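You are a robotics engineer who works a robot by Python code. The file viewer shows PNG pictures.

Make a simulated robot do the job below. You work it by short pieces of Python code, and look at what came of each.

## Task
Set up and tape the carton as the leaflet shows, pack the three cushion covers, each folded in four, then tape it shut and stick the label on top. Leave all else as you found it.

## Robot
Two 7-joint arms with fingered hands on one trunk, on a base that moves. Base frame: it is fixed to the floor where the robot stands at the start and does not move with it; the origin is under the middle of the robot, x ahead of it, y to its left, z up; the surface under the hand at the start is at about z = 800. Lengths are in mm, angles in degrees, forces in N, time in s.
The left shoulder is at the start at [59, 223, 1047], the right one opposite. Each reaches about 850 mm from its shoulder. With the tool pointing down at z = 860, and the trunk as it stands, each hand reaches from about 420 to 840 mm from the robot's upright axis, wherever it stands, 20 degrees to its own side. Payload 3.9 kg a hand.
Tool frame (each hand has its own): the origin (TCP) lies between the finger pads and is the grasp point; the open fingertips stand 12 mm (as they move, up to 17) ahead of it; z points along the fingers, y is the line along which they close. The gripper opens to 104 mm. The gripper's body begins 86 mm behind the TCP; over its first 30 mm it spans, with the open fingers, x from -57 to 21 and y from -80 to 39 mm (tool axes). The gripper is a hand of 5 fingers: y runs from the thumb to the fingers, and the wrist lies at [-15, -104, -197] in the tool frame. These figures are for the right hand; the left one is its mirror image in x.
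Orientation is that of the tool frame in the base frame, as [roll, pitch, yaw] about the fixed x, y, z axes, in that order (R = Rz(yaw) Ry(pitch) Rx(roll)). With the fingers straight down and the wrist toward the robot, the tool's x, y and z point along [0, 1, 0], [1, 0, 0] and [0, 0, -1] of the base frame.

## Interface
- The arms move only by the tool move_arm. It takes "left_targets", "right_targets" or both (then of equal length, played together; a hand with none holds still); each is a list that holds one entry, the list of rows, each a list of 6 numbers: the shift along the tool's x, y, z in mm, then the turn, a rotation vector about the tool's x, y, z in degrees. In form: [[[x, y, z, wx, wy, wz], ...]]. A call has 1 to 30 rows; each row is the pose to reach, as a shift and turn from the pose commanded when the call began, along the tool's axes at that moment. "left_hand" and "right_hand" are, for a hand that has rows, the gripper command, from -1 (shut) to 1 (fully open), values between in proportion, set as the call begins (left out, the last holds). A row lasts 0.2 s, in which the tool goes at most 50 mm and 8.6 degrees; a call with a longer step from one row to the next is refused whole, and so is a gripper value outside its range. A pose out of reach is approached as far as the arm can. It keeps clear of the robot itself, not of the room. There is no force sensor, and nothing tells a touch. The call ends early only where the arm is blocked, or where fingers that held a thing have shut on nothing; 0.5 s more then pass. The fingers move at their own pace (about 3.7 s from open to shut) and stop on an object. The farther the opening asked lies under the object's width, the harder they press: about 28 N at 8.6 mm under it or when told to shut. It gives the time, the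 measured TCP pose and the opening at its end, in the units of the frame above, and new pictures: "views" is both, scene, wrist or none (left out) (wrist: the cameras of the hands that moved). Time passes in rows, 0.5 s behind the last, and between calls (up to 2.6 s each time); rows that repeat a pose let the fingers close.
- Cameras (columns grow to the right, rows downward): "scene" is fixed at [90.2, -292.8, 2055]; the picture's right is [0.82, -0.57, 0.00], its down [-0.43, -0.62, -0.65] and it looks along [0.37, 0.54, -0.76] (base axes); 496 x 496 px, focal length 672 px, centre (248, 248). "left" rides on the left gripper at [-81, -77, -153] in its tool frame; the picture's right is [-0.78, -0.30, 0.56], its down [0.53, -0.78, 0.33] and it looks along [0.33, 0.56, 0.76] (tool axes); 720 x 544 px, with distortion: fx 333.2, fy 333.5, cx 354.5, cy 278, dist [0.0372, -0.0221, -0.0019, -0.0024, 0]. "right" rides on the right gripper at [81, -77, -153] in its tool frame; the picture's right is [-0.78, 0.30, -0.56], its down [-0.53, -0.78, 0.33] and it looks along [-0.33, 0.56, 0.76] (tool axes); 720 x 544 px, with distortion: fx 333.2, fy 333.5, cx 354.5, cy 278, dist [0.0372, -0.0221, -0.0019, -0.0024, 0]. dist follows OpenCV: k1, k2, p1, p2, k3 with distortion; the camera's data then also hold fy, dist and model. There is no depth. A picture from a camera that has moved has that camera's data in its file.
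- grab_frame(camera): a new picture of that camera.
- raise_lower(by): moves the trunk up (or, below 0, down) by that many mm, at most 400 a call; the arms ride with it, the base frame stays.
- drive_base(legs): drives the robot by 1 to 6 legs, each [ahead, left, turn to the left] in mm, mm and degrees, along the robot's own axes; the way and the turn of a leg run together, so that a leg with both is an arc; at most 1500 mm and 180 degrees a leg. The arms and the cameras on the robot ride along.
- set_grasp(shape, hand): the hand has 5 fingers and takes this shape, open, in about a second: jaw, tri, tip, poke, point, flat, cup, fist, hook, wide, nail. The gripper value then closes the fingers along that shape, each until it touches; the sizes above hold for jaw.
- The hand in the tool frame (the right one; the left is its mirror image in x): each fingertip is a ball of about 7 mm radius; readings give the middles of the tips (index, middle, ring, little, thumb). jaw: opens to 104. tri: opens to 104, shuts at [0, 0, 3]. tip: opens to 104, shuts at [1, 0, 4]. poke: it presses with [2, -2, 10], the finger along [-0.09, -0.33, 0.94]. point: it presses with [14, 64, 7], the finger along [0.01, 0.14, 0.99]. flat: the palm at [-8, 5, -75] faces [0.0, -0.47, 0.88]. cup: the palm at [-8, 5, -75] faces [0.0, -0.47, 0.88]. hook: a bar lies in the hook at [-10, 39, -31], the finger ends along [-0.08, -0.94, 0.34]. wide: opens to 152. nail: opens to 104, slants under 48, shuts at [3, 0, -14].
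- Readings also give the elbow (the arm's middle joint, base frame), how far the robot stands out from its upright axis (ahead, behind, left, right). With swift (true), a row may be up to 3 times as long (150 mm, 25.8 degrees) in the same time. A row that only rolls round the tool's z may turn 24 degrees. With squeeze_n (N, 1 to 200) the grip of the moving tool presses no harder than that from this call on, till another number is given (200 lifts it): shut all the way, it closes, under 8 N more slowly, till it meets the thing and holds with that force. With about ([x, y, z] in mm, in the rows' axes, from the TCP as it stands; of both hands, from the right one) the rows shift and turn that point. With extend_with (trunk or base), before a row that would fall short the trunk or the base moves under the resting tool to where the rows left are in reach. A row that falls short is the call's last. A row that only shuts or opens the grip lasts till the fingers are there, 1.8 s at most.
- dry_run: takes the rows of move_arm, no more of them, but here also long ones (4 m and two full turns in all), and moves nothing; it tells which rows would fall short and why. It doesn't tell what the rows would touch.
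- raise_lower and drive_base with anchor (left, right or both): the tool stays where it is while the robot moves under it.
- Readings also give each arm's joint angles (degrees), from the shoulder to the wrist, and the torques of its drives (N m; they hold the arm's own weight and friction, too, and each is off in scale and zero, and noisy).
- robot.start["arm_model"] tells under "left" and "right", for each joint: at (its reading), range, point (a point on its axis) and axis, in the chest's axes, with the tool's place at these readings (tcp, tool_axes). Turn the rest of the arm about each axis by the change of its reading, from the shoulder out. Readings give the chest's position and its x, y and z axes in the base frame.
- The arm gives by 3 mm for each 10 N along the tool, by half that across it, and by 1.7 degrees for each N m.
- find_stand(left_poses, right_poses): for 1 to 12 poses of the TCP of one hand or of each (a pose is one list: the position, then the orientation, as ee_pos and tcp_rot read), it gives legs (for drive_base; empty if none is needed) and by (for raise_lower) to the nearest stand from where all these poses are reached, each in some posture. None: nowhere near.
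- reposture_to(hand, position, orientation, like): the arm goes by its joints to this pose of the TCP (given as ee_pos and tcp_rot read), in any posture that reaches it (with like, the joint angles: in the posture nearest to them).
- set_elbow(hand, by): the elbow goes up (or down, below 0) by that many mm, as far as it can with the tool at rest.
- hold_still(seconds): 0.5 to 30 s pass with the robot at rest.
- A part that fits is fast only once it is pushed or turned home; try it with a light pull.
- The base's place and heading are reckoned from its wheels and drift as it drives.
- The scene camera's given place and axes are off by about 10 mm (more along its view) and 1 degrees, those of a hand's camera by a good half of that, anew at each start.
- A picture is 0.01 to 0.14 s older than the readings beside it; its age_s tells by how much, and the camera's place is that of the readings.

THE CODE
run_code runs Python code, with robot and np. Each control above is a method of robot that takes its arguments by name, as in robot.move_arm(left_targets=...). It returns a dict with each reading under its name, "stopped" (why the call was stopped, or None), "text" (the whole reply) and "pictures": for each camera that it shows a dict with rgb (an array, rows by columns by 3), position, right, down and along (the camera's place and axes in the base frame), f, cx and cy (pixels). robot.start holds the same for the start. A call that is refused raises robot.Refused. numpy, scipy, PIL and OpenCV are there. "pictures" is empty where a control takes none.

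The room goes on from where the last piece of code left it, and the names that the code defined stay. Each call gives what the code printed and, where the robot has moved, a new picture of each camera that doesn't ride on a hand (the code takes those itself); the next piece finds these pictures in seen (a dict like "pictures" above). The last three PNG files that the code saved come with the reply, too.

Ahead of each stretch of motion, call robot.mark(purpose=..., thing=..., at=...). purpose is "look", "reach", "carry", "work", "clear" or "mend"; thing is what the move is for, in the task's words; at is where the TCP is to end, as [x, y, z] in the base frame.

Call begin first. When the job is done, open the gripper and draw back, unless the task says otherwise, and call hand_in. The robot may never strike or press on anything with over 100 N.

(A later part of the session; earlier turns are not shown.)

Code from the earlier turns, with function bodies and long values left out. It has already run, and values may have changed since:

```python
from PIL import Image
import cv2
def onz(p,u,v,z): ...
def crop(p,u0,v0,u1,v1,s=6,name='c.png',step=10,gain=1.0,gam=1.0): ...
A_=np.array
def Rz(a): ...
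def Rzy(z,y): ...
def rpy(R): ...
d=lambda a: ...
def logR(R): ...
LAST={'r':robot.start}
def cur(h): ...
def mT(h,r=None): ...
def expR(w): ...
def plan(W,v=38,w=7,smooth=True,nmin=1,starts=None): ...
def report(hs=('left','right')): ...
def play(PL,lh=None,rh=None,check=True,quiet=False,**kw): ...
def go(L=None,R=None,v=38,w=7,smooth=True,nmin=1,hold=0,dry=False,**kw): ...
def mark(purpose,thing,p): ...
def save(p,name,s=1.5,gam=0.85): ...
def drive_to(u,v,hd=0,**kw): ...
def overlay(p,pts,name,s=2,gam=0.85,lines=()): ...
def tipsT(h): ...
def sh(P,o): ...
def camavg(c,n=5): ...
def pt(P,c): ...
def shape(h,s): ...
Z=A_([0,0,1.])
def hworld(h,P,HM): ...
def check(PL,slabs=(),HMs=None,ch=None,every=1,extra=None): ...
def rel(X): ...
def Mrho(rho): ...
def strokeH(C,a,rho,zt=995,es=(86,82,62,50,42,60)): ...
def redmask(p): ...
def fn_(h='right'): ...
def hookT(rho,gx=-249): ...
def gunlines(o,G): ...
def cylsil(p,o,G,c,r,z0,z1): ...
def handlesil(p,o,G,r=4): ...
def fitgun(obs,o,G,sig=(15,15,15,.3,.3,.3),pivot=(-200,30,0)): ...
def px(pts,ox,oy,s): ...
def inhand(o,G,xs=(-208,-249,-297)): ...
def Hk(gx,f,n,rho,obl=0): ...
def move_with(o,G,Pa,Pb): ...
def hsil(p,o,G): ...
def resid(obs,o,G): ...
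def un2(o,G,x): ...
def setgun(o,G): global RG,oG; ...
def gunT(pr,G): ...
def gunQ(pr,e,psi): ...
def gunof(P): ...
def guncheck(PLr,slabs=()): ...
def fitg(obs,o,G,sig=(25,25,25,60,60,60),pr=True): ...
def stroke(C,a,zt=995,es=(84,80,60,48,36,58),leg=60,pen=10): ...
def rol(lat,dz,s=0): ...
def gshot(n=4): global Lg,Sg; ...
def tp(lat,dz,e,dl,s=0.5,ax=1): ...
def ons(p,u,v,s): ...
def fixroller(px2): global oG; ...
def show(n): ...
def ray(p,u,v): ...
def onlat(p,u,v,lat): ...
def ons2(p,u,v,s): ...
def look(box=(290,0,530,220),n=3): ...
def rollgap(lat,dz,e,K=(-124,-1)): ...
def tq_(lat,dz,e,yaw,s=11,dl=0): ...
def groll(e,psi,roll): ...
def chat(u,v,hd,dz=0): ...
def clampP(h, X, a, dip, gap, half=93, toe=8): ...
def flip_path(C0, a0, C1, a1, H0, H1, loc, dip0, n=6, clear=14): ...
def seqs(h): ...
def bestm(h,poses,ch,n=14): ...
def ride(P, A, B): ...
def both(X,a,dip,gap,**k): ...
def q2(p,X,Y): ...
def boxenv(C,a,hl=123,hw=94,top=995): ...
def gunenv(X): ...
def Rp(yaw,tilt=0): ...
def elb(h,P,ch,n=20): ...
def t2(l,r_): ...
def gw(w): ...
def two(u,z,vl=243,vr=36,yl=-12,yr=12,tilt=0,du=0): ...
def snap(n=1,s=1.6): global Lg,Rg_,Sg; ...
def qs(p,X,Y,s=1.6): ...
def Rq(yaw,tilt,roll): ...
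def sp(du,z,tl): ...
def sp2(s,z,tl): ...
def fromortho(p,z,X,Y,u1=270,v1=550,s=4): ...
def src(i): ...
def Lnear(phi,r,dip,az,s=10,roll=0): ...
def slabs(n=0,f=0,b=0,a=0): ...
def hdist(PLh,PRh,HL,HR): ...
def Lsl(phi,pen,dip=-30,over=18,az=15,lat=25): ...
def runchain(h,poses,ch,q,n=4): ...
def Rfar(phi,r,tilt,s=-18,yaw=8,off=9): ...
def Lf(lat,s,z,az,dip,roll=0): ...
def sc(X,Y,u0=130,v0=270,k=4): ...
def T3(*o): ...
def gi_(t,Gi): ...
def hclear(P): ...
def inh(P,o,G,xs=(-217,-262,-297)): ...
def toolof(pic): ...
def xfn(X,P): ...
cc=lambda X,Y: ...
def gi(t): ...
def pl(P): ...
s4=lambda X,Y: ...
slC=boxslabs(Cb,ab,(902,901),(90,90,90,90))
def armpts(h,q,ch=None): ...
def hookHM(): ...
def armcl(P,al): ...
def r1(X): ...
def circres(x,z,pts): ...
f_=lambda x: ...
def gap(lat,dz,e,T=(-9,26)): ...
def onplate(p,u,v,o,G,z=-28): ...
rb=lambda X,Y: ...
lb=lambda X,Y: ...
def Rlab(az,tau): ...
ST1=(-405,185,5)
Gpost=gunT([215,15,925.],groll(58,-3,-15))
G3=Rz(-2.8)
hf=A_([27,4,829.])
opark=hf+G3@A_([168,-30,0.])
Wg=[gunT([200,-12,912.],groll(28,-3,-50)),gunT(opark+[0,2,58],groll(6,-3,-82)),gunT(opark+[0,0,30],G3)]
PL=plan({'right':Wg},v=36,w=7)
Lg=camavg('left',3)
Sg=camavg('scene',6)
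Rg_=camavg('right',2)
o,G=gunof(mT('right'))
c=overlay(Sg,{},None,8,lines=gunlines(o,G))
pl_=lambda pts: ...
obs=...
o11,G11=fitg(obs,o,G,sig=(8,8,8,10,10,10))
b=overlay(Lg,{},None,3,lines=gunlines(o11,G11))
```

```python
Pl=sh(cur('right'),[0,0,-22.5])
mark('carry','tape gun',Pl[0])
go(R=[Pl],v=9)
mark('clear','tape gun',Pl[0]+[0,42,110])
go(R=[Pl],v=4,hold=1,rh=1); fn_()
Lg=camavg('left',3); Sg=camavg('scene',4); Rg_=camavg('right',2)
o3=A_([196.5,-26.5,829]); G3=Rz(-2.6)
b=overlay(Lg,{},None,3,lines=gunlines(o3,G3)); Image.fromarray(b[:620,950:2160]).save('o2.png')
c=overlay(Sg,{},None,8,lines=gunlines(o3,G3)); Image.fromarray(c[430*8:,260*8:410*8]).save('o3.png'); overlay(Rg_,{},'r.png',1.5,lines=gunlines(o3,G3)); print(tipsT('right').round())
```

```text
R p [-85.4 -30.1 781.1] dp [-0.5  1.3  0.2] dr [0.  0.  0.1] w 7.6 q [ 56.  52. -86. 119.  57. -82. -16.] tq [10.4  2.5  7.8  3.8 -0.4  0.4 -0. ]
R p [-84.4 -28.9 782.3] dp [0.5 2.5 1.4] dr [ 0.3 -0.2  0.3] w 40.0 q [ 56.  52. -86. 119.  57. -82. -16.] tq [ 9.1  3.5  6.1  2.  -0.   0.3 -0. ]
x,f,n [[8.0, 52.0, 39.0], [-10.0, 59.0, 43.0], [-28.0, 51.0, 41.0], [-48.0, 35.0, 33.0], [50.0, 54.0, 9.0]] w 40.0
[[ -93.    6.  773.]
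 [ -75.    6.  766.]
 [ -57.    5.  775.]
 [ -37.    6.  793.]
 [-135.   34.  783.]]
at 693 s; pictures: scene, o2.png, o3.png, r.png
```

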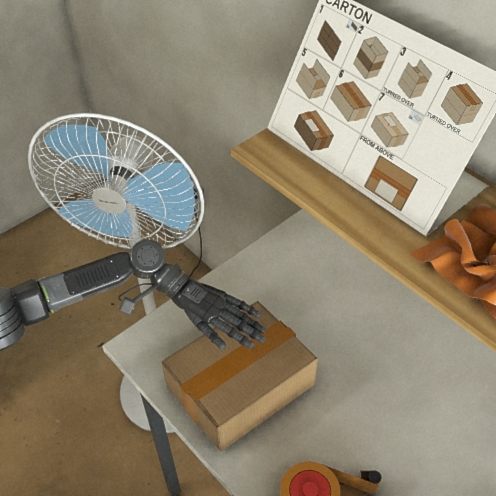

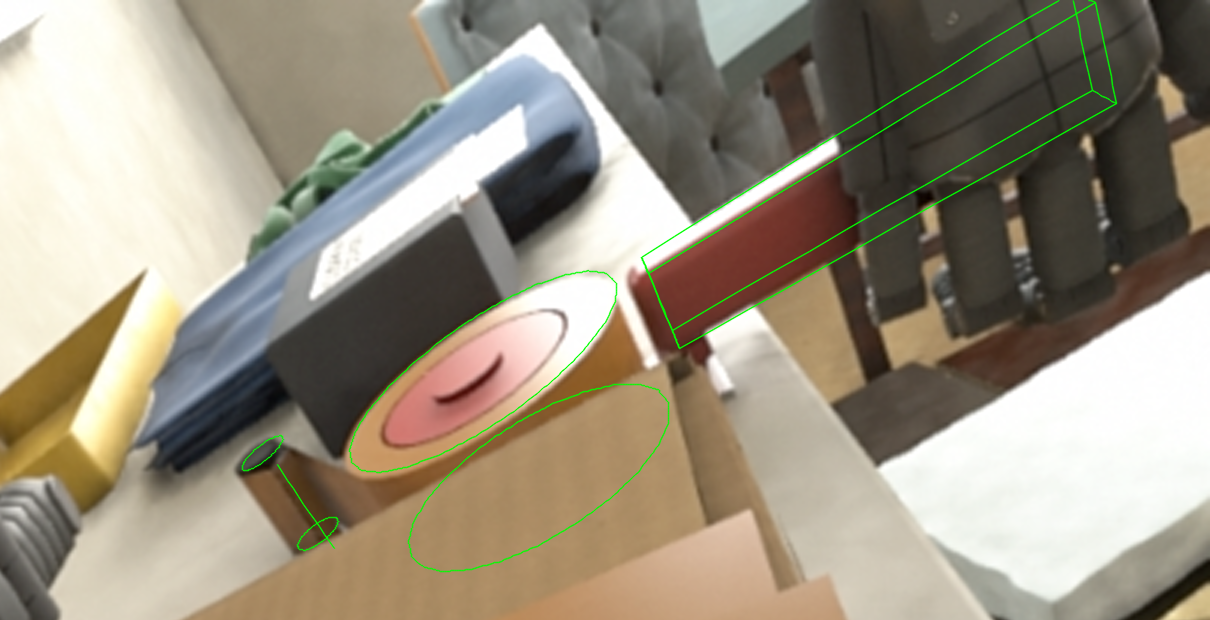

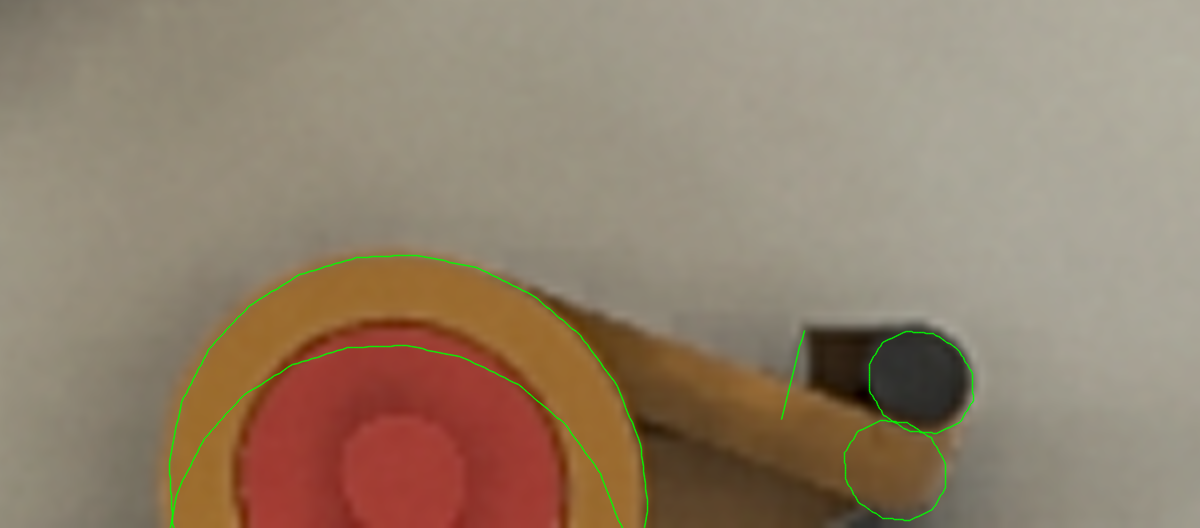

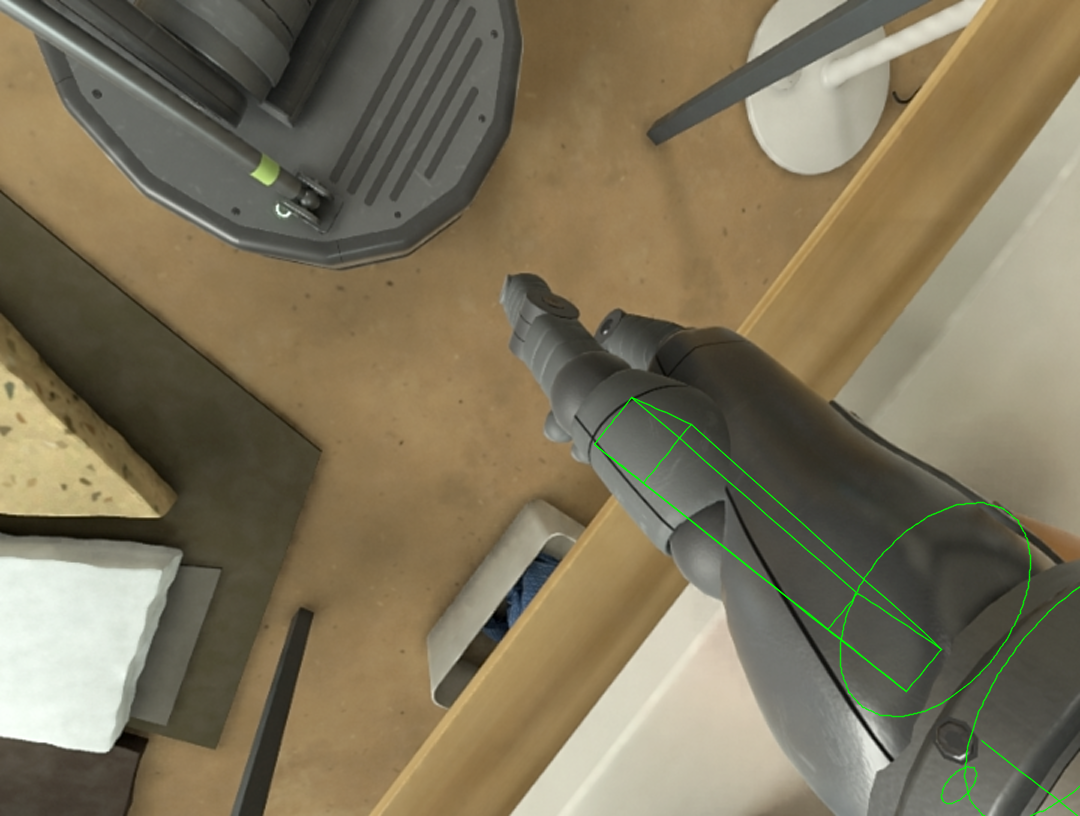

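```python
Pc=cur('right'); o3=A_([196.,-25.5,829])
Pe=(o3+G3@A_([-209,30,-1.5]),Rzy(-Z,d(87.4))); hov=sh(Pe,68*Z); print(Pe[0])
Rw=[sh(Pc,[-4,22,3]),sh(Pc,[-5,43,10]),(Pc[0]+[0,48,60],expR(logR(hov[1]@Pc[1].T)*.15)@Pc[1]),(Pc[0]+[25,46,108],expR(logR(hov[1]@Pc[1].T)*.55)@Pc[1]),hov]
PL=plan({'right':Rw},v=26,w=7); check(PL,slC)
def hclear2(P):
    X=hworld('right',P,HK2); Y=(X-o3)@G3
    dd=np.linalg.norm(np.maximum(abs(Y-[-230,30,0])-[66,10,16],0),axis=1)-HK2[2]; j=dd.argmin(); return round(dd[j]),HK2[0][j]
HK2=hookHM(); print([hclear2(P) for P in PL['right']])
go(R=Rw,dry=True);
```

```text
[-11.42  13.95 827.5 ]
right n 10 ikerr 0 marg 19 q [ 59.  64. -68. 112.  99. -60. -44.] {'table': (33, 'fing', 0), 'disp': (96, 'thumb', 9)}
[(-1, 'palm'), (14, 'fing'), (17, 'fing'), (17, 'fing'), (20, 'fing'), (32, 'fing'), (44, 'fing'), (51, 'fing'), (57, 'fing'), (59, 'fing')]
9 rows: every row is in reach
right fingertips at the last pose, as now bent (base frame): [[306.0, 48.0, 911.0], [324.0, 54.0, 905.0], [342.0, 49.0, 911.0], [362.0, 41.0, 926.0], [264.0, 59.0, 937.0]]
at 693 s; pictures: scene
```

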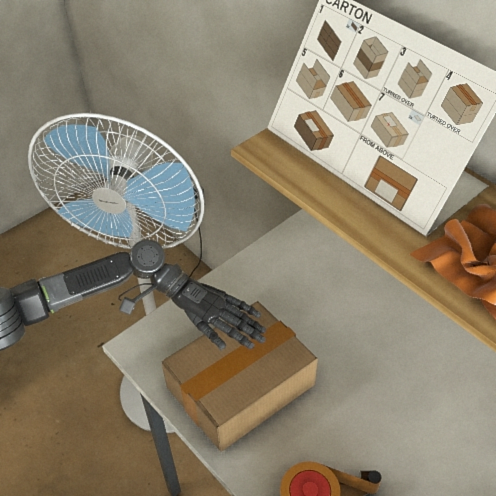

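```python
mark('reach','tape gun',Pe[0])
PL=plan({'right':Rw[:1]},v=10); PL['right']+=plan({'right':Rw[1:]},v=26,w=7,starts={'right':Rw[0]})['right']
play(PL); shape('right','jaw')
Lg=camavg('left',3); Sg=camavg('scene',4); Rg_=camavg('right',2)
b=overlay(Lg,{},None,3,lines=gunlines(o3,G3)); Image.fromarray(b[:620,950:2160]).save('o2.png')
c=overlay(Sg,{},None,8,lines=gunlines(o3,G3)); Image.fromarray(c[430*8:,260*8:410*8]).save('o3.png'); overlay(Rg_,{},'r.png',1.6,lines=gunlines(o3,G3));
```

```text
R p [-11.3  15.3 896.2] dp [0.1 1.4 0.7] dr [ 0.   0.2 -0. ] w 40.0 q [ 55.  63. -63. 112.  98. -62. -44.] tq [ 8.9  4.3  7.5  2.   0.4  0.8 -0. ]
right jaw [[5.8, 57.4, 2.8], [-10.9, 59.4, 4.5], [-26.9, 56.1, -0.3], [-44.1, 58.8, -20.1], [3.9, -54.9, 2.6]] None
at 697 s; pictures: scene, o2.png, o3.png, r.png
```

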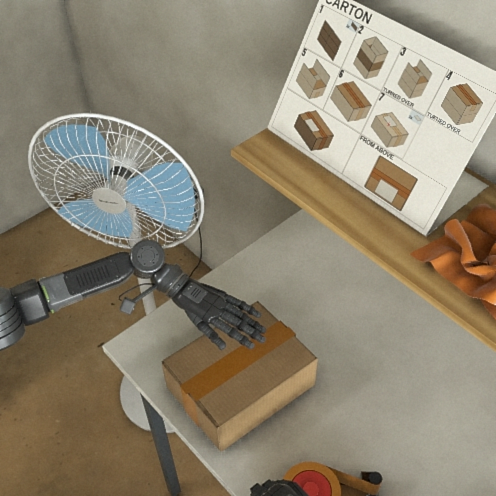

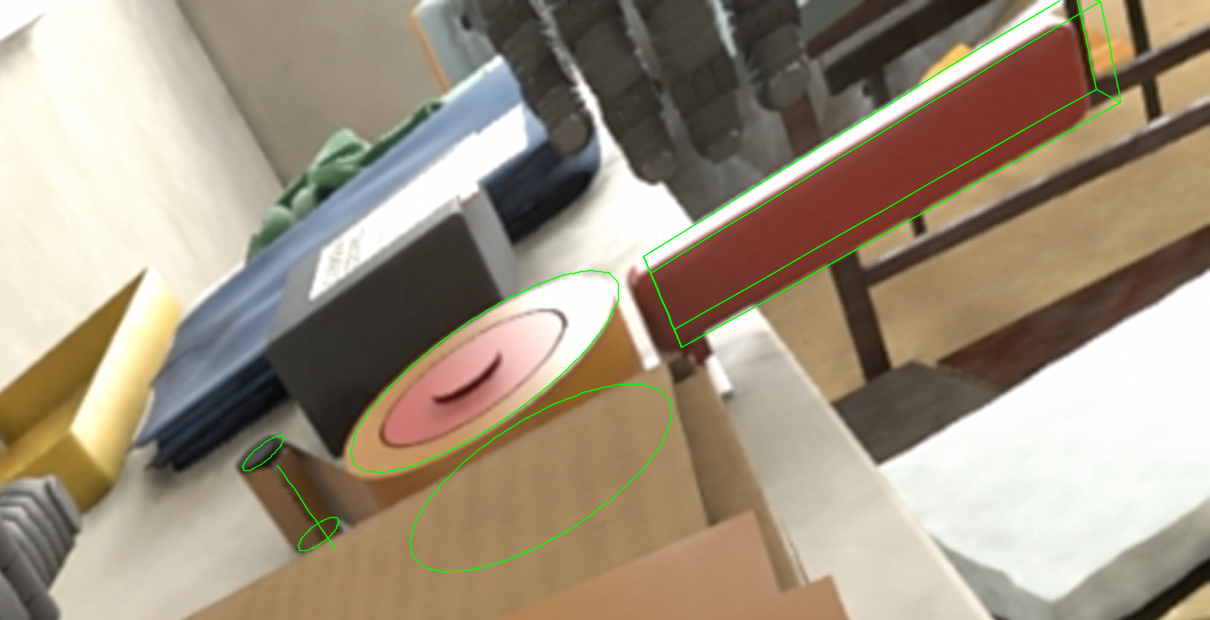

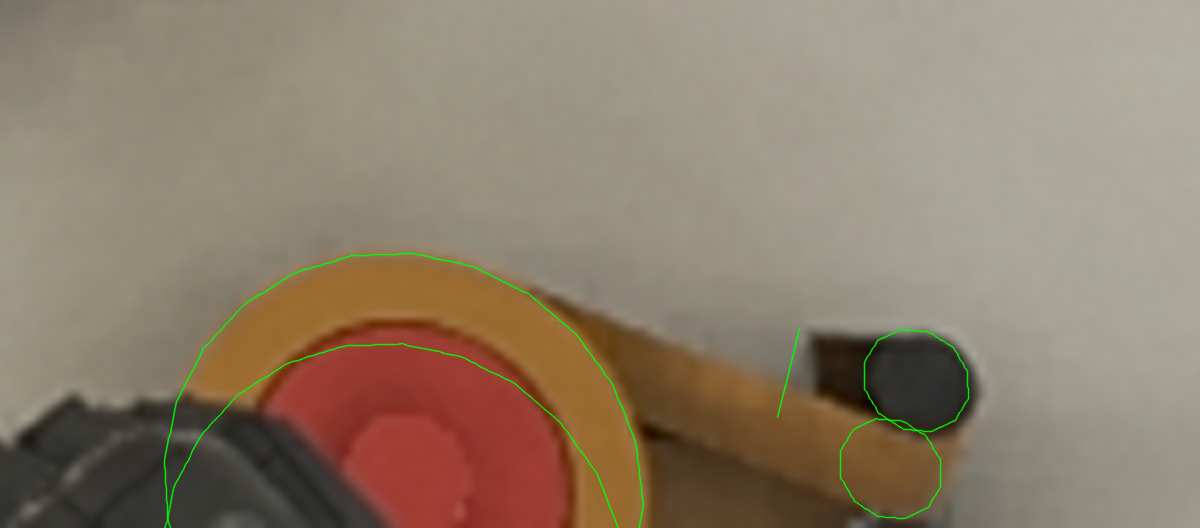

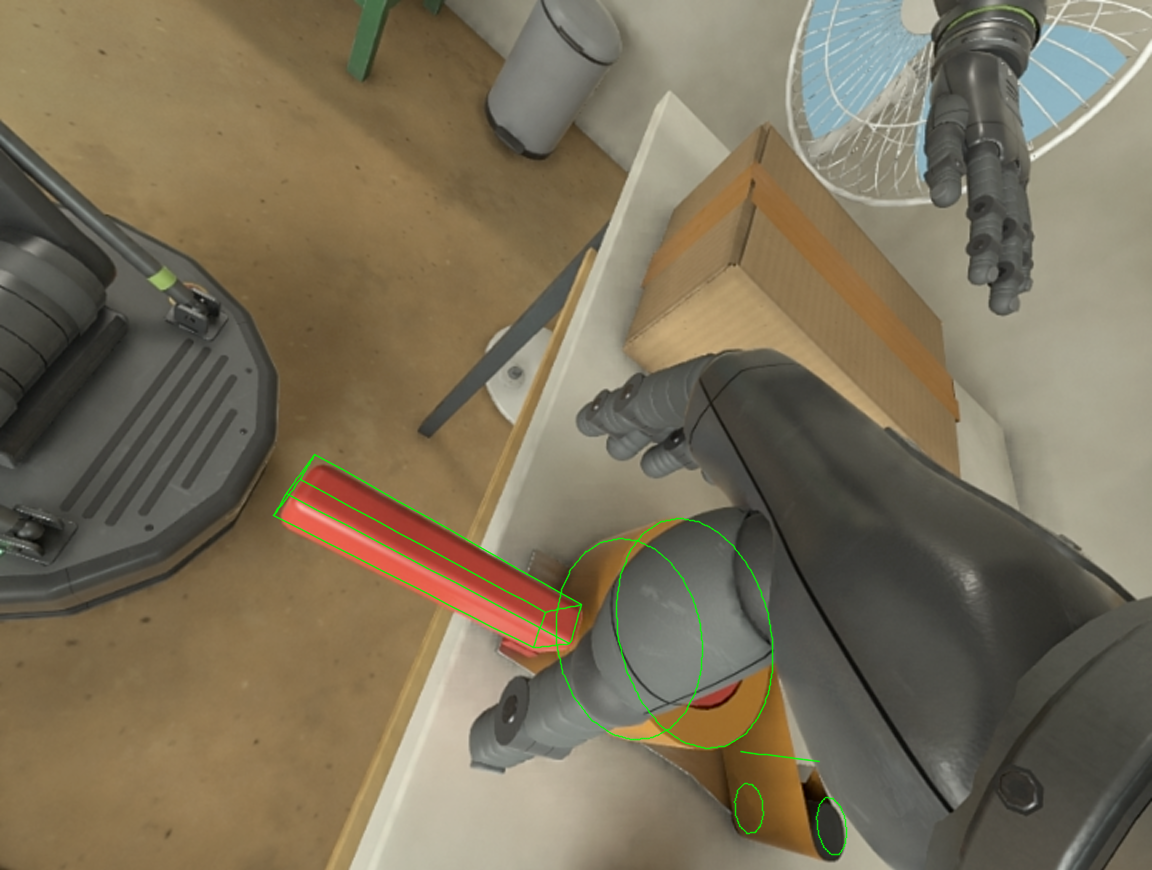

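```python
Pe=(o3+G3@A_([-215,29.5,-1.5]),Rzy(-Z,d(87.4)))
Ph=(A_([386,-35,829.])+Rz(-2.8)@A_([-215,29.5,-1.2]),Rzy(-Z,d(87.2))); print(Pe[0],Ph[0])
mark('reach','tape gun',Pe[0])
go(R=[sh(Pe,30*Z),Pe],v=12,rh=-0.1)
go(R=Pe,rh=-1,squeeze_n=200,hold=0); print(LAST['r']['right_fingertips'])
Lg=camavg('left',2); Rg_=camavg('right',2)
b=overlay(Lg,{},None,3,lines=gunlines(o3,G3)); Image.fromarray(b[:620,950:2160]).save('o2.png'); overlay(Rg_,{},'r.png',1.6,lines=gunlines(o3,G3));
```

```text
[-17.44  13.72 827.5 ] [172.7    4.97 827.8 ]
R p [-18.1  15.2 827.4] dp [-0.6  1.4 -0.1] dr [ 0.   0.2 -0. ] w 42.4 q [ 50.  62. -68. 108.  94. -54. -49.] tq [ 9.3  4.1  7.2  3.   0.4  0.8 -0.1]
R p [-17.7  15.4 827.9] dp [-0.2  1.7  0.4] dr [0.  0.1 0.2] w 11.9 q [ 50.  62. -68. 108.  95. -54. -49.] tq [ 8.7  5.   6.5  2.6  0.5  0.5 -0.1]
[[6.6, 11.9, 4.5], [-9.8, 10.8, 4.3], [-26.4, 9.5, -0.7], [-41.9, 8.7, -11.7], [2.2, -18.6, 2.3]]
at 701 s; pictures: scene, o2.png, r.png
```

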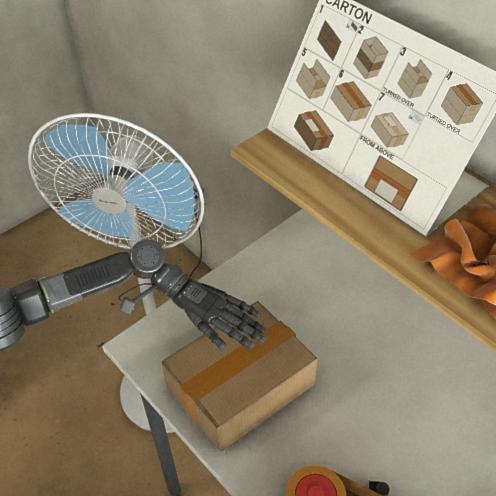

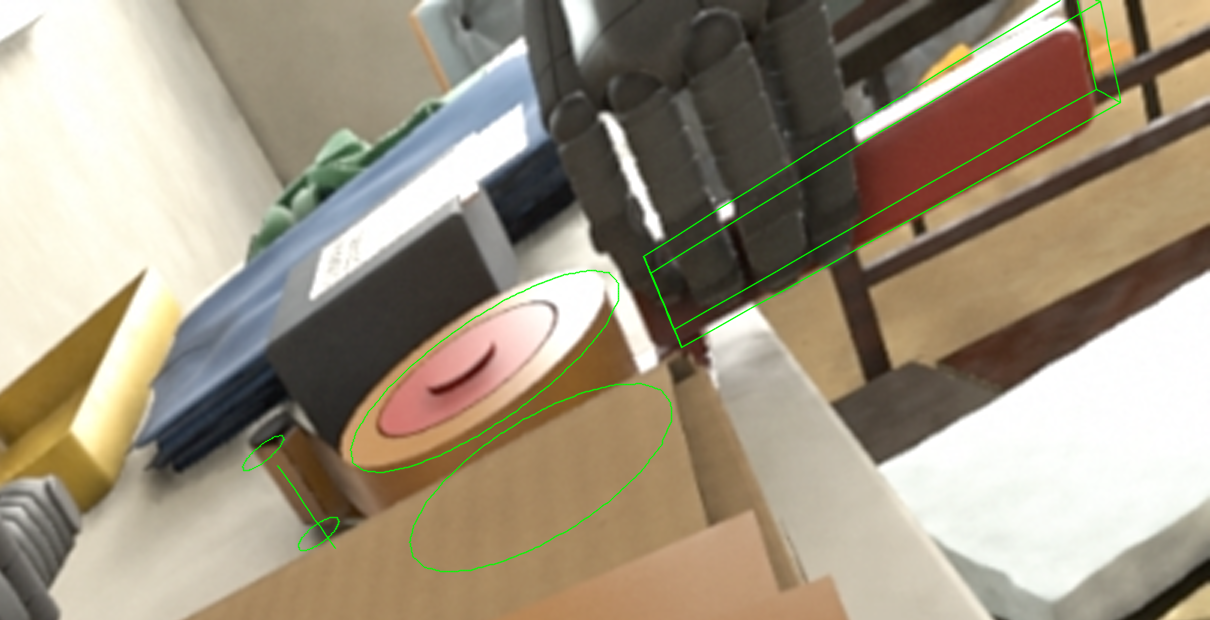

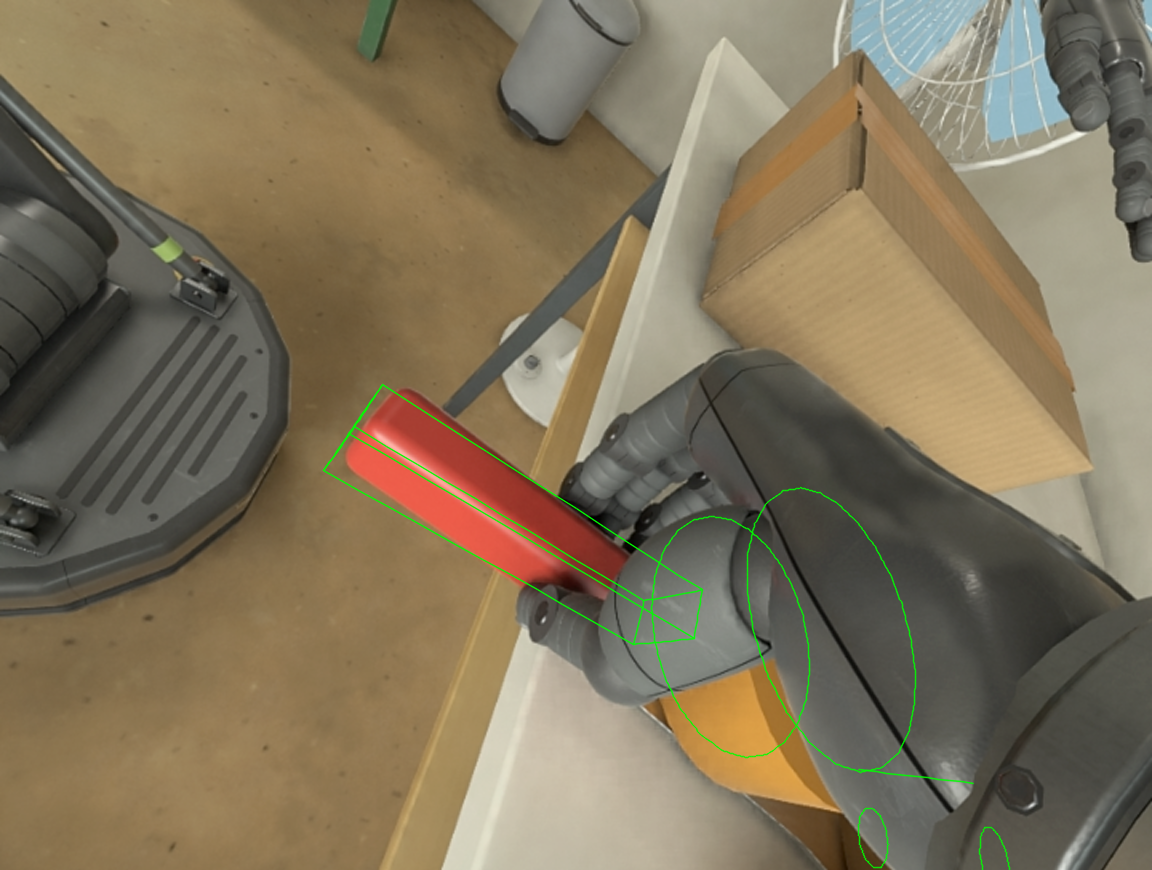

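```python
Sg=camavg('scene',5); crop(Sg,270,450,410,496,8,'c0.png')
print(onz(Sg,382.7,488.3,855))
Pm=((Pe[0]+Ph[0])/2+[-30,2,0],Rzy(-Z,d(93))); Ph2=(Ph[0]+[-2,2,0],Rzy(-Z,d(93.5)))
PL=plan({'right':[Pm,Ph2]},v=24); check(PL,slC)
mark('carry','tape gun, back to its place',Ph2[0])
play(PL); print(LAST['r']['right_fingertips'])
Sg=camavg('scene',5); Rg_=camavg('right',2); Lg=camavg('left',2)
oh=A_([386,-35,829.]); Gh=Rz(-2.8)
c=overlay(Sg,{},None,5,lines=gunlines(oh,Gh)); Image.fromarray(c[370*5:,290*5:490*5]).save('o3.png'); overlay(Rg_,{},'r.png',1.6,lines=gunlines(oh,Gh)); overlay(Lg,{},'l.png',1.6,lines=gunlines(oh,Gh));
```

```text
[191.8  -49.59 855.  ]
right n 9 ikerr 0 marg 39 q [ 65.  32. -64.  49. 103. -76. -82.] {'table': (15, 'fing', 0), 'disp': (36, 'thumb', 7)}
R p [170.9   8.7 828. ] dp [0.2 1.7 0.2] dr [-0.1 -0.   0.2] w 11.4 q [ 65.  32. -64.  50. 103. -76. -82.] tq [14.1  2.5  5.4  2.5  0.6  0.2 -0. ]
[[6.4, 12.2, 4.4], [-9.8, 10.8, 4.3], [-27.4, 10.4, -0.9], [-40.5, 11.7, -12.4], [1.3, -19.8, 3.0]]
at 704 s; pictures: scene, o3.png, r.png, l.png
```

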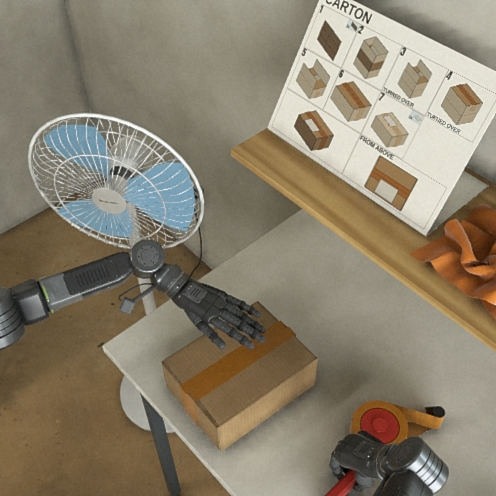

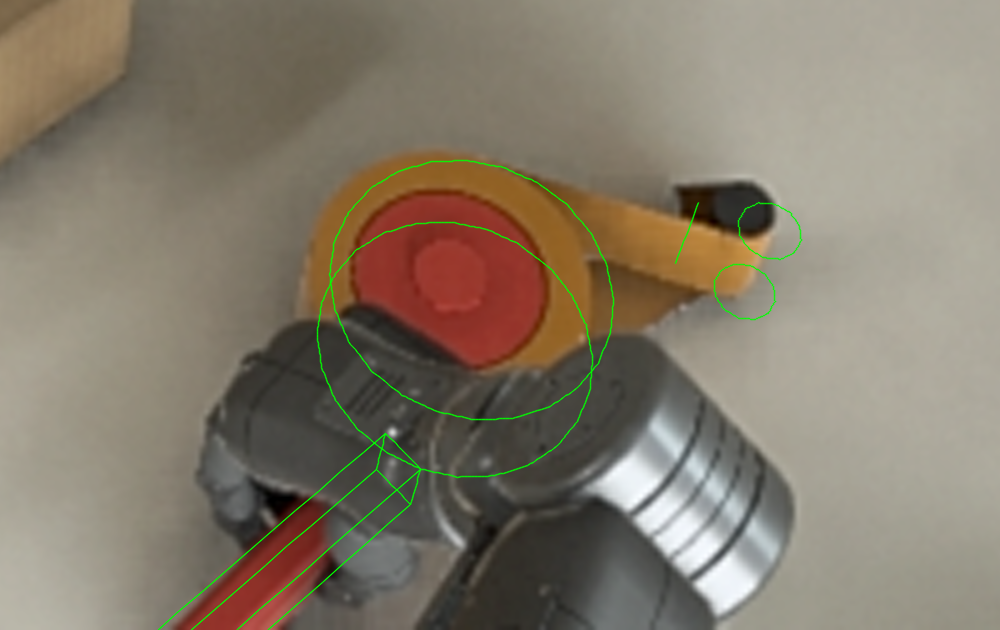

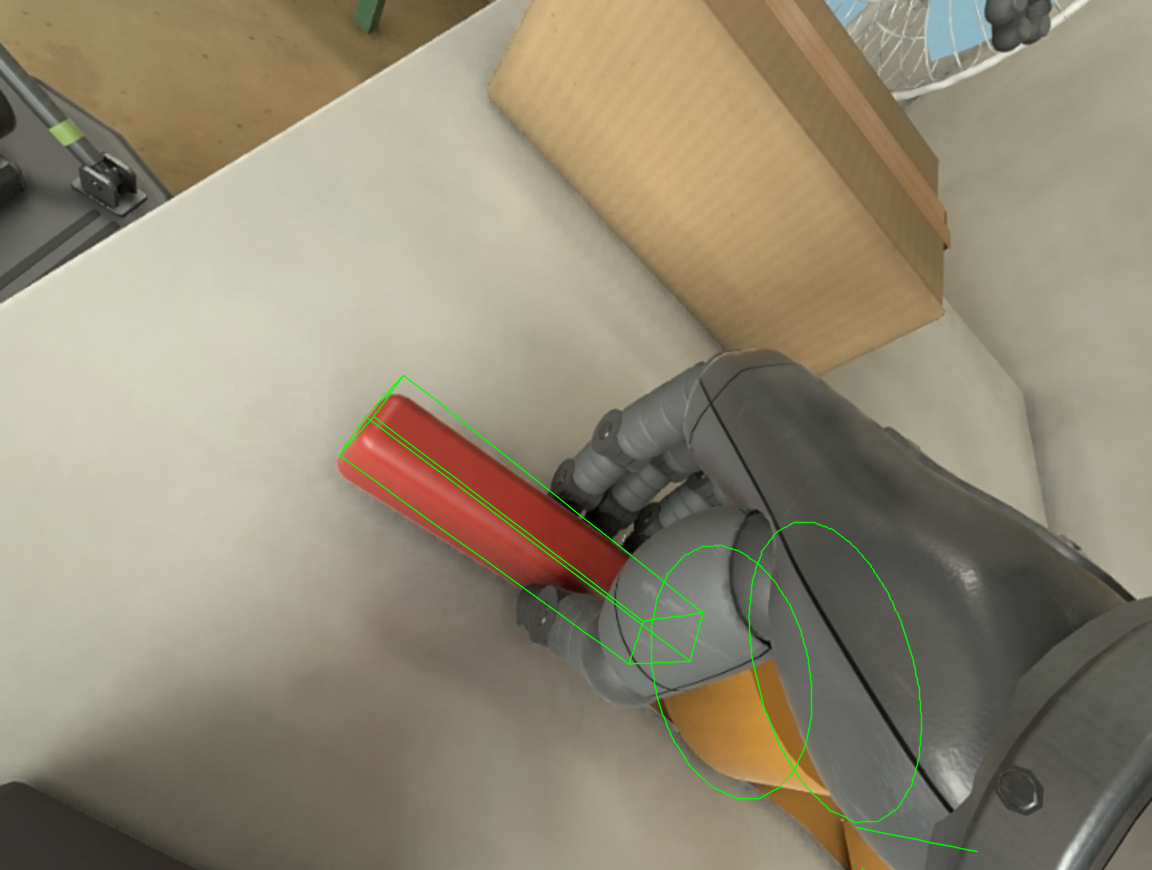

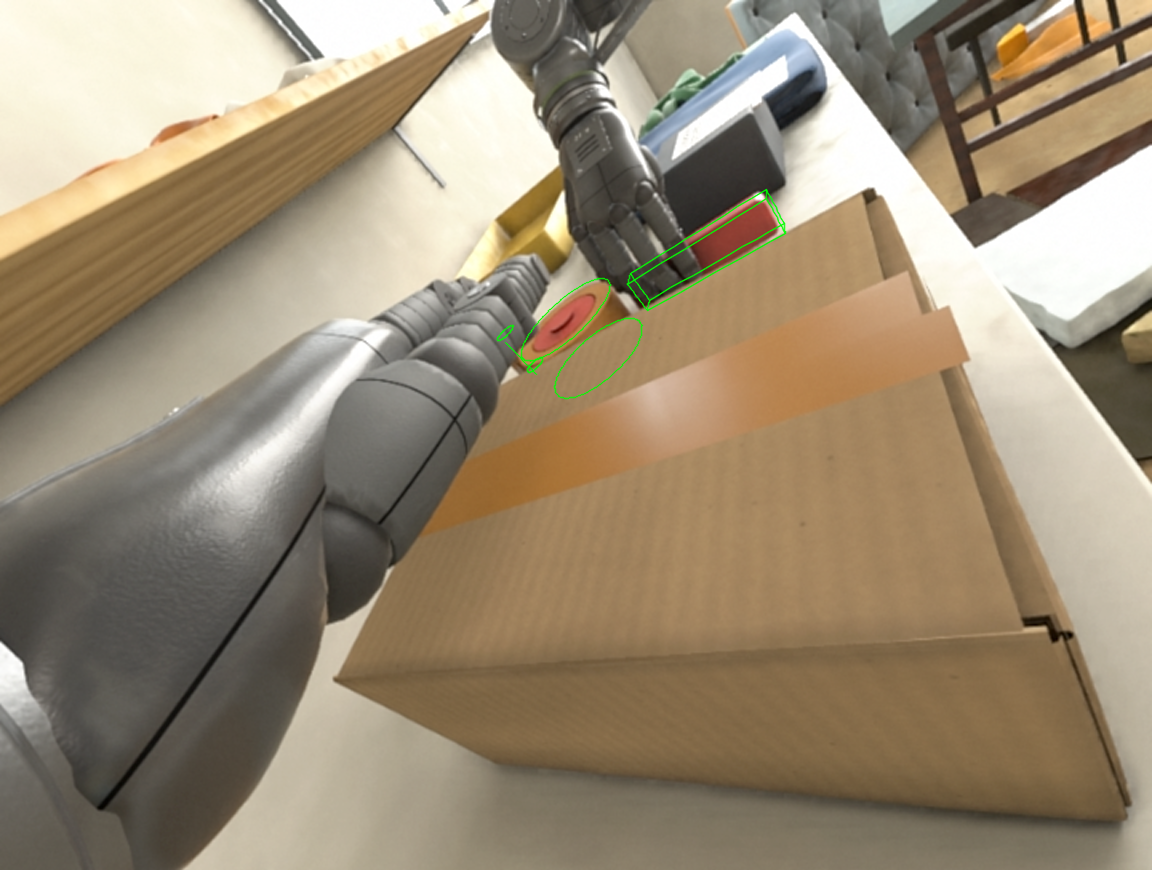

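```python
S00=robot.start['pictures']['scene']['rgb'] if 'scene' in robot.start.get('pictures',{}) else None
print(robot.start['pictures'].keys())
a=crop(S00,320,380,470,496,5,None); b=crop(Sg,320,380,470,496,5,None)
Image.fromarray(np.hstack([a,b])).save('c.png')
Image.fromarray(np.hstack([cv2.resize(S00,None,fx=1.6,fy=1.6),cv2.resize(Sg['rgb'],None,fx=1.6,fy=1.6)])).save('c2.png')
```

```text
dict_keys(['scene', 'right', 'left'])
at 704 s; pictures: c.png, c2.png
```

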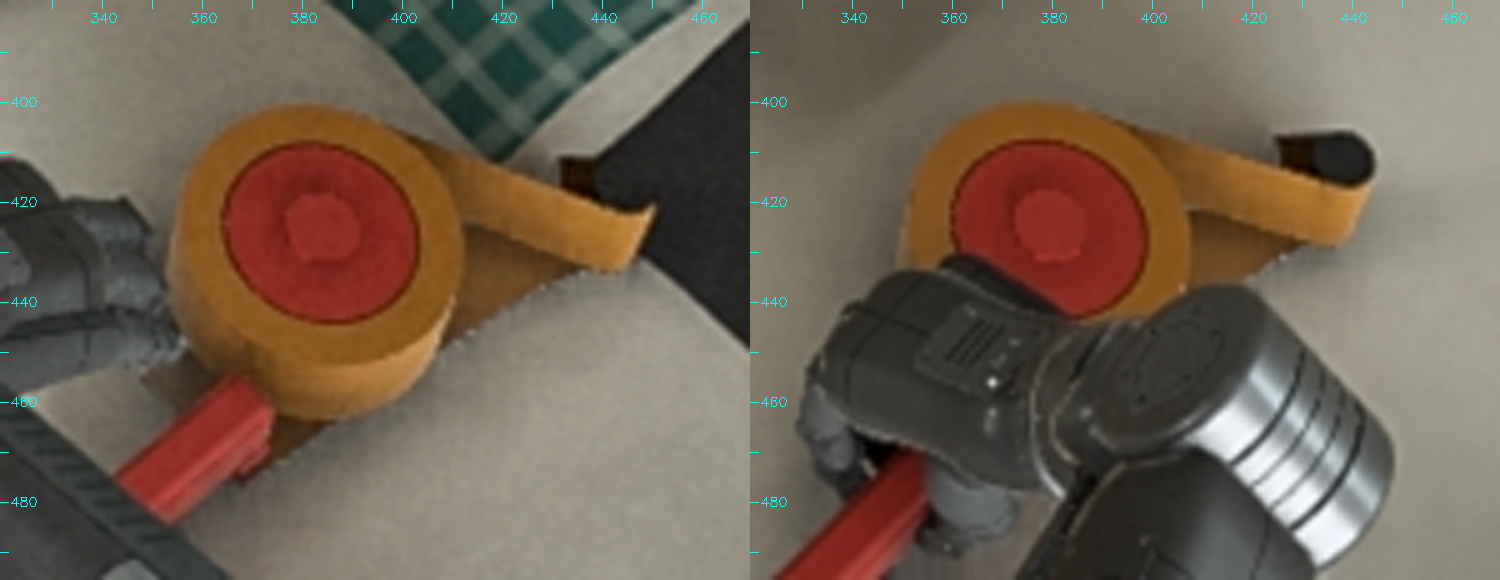

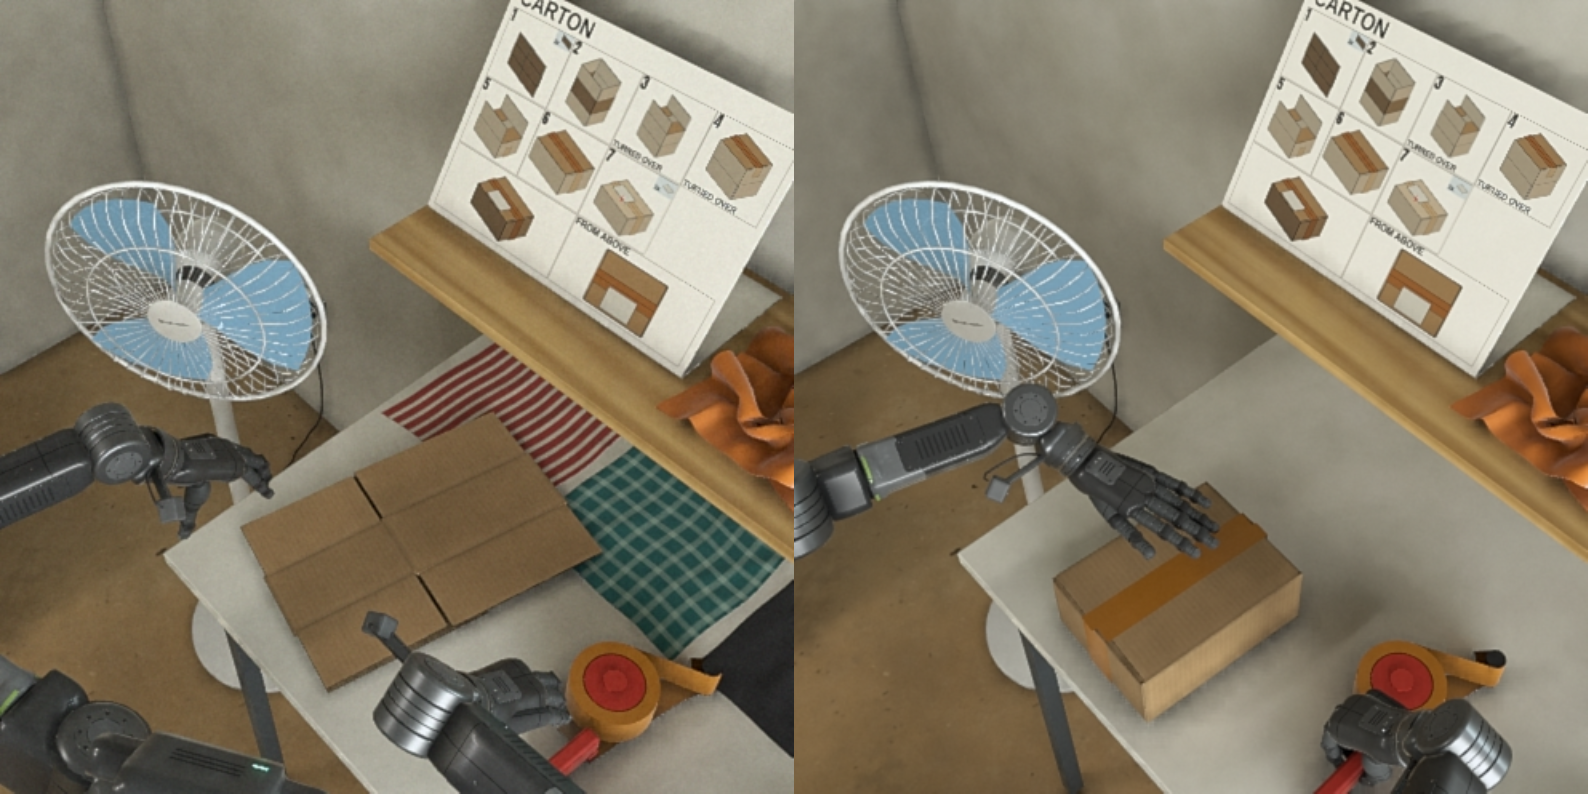

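```python
Sg=camavg('scene',12)
crop(Sg,280,95,450,225,6.5,'c.png',20,gam=1.0)
# rectify the leaflet's FROM ABOVE panel
src_=np.float32([[381.3,155.7],[417.7,177.7],[402,211.5],[364.8,187.5]]); 
M=cv2.getPerspectiveTransform(src_,np.float32([[200,200],[200+480,200],[680,200+364],[200,564]]))
Image.fromarray(cv2.warpPerspective(Sg['rgb'],M,(880,760),flags=cv2.INTER_CUBIC)).save('c2.png')
```

```text
at 704 s; pictures: c.png, c2.png
```

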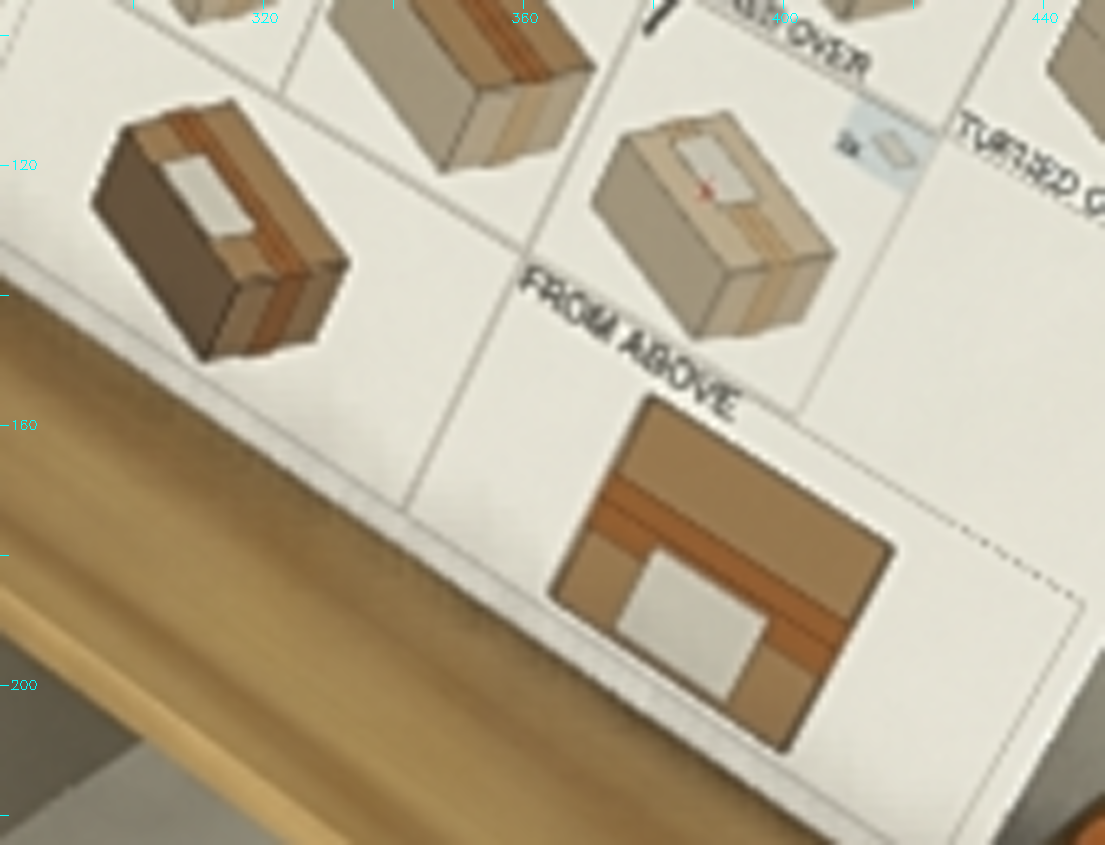

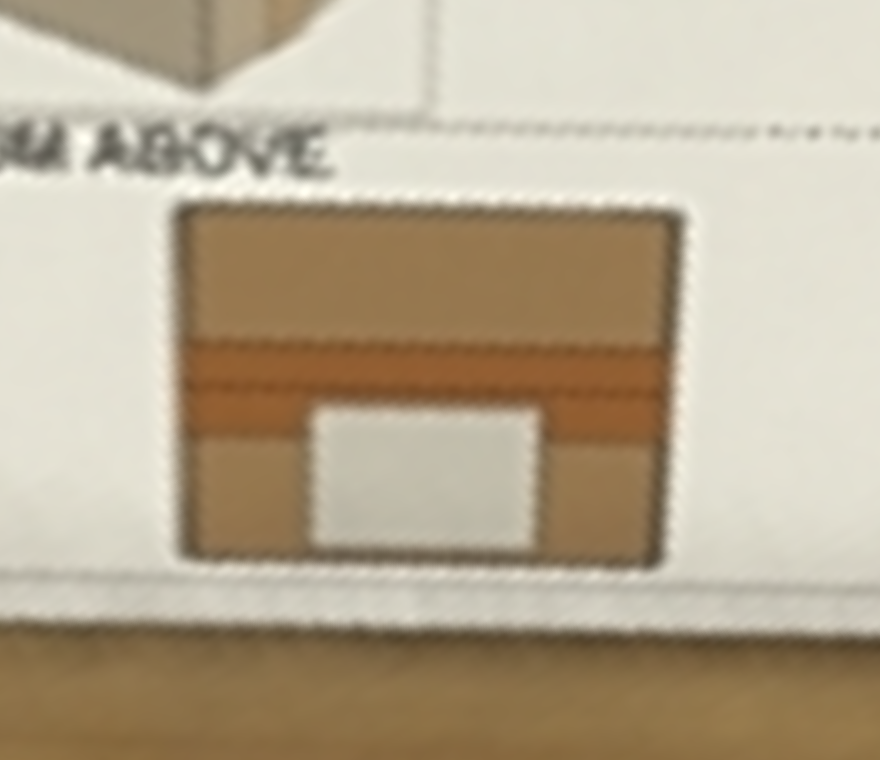

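```python
Pc=cur('right')
Ppre=(A_([-10.,-150,893]),Rlab(-3.7,22))
def slerp(Ra,Rb,t): return expR(logR(Rb@Ra.T)*t)@Ra
Rw=[sh(Pc,[0,0,45]),(Pc[0]+[-35,-15,95],slerp(Pc[1],Ppre[1],.15)),(A_([45.,-75,945]),slerp(Pc[1],Ppre[1],.55)),(A_([-5.,-135,915]),slerp(Pc[1],Ppre[1],.88)),Ppre]
PL=plan({'right':Rw},v=34,w=7); check(PL,slC)
for P_ in PL['right']: print(P_[0].round(),pt(P_,[-15,-104,-197]).round(),pt(P_,[81,-77,-153]).round())
Plp=(A_([53.,-155,875]),Rlab(-3.7,15))
go(R=Rw+[Plp],dry=True);
```

```text
right n 19 ikerr 0 marg 17 q [-20.  68. -38. 117.  92.  75. -46.] {'table': (32, 'fing', 0), 'disp': (38, 'thumb', 0)}
[171.   7. 845.] [ 192.  -96. 1042.] [ 95. -75. 998.]
[170.   7. 878.] [ 191.  -96. 1075.] [  94.  -75. 1031.]
[158.   2. 904.] [ 160. -112. 1096.] [  67.  -81. 1048.]
[143.  -4. 918.] [ 124. -128. 1103.] [  37.  -86. 1052.]
[129. -12. 926.] [  88. -143. 1101.] [   8.  -91. 1049.]
[114. -20. 931.] [  52. -157. 1096.] [ -20.  -95. 1043.]
[100. -30. 936.] [  15. -169. 1089.] [ -47.  -98. 1035.]
[ 86. -41. 940.] [ -20. -179. 1079.] [ -72. -100. 1027.]
[ 72. -51. 943.] [ -53. -187. 1068.] [ -95. -101. 1017.]
[ 59. -63. 944.] [ -85. -193. 1054.] [-116. -100. 1006.]
[ 46. -74. 945.] [-115. -197. 1039.] [-135.  -99.  995.]
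[ 35. -85. 944.] [-142. -198. 1021.] [-151.  -96.  982.]
[ 23. -97. 940.] [-167. -197. 1001.] [-164.  -93.  968.]
[  13. -109.  934.] [-188. -194.  978.] [-175.  -89.  952.]
[   4. -120.  927.] [-206. -189.  955.] [-182.  -84.  936.]
[  -3. -130.  919.] [-220. -181.  932.] [-185.  -78.  920.]
[  -7. -139.  911.] [-228. -171.  909.] [-183.  -71.  904.]
[  -9. -147.  899.] [-232. -158.  883.] [-179.  -63.  887.]
[ -10. -150.  893.] [-232. -151.  870.] [-175.  -58.  879.]
21 rows: every row is in reach
right fingertips at the last pose, as now bent (base frame): [[410.0, -135.0, 886.0], [411.0, -152.0, 885.0], [409.0, -170.0, 886.0], [398.0, -184.0, 889.0], [402.0, -142.0, 856.0]]
at 704 s; pictures: scene
```

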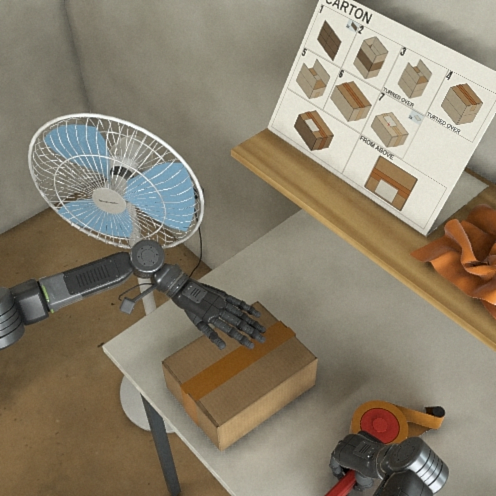

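```python
mark('clear','tape gun',Rw[1][0])
go(R=Pc,rh=-0.25)
k=11
PLa={'right':plan({'right':Rw[:1]},v=16)['right']}
PLb=plan({'right':Rw[1:]},v=34,w=7,starts={'right':Rw[0]})['right']
i=int(np.argmin([np.linalg.norm(P_[0]-[35,-85,944]) for P_ in PLb]))
PLa['right']+=PLb[:i+1]; rest=PLb[i+1:]
mark('reach','label',Plp[0])
play(PLa)
RA=camavg('right',4); Lg=camavg('left',3); Sg=camavg('scene',4)
save(RA,'r.png',1.6); a=crop(S00,320,380,470,496,5,None); b=crop(Sg,320,380,470,496,5,None); Image.fromarray(np.hstack([a,b])).save('c.png')
```

```text
R p [170.3   8.4 827.5] dp [-0.4  1.4 -0.3] dr [-0.2 -0.   0.2] w 38.1 q [ 65.  32. -64.  50. 103. -76. -82.] tq [14.9  2.8  5.2  2.5  0.6  0.2  0. ]
R p [ 30.1 -87.7 943.5] dp [-2.   0.1  0.5] dr [ 0.  -0.1 -0.1] w 38.2 q [-38.  69.  14. 126. 118.   5. -72.] tq [ 4.3  8.1  7.1  3.5  0.1  0.8 -0. ]
at 709 s; pictures: scene, r.png, c.png
```

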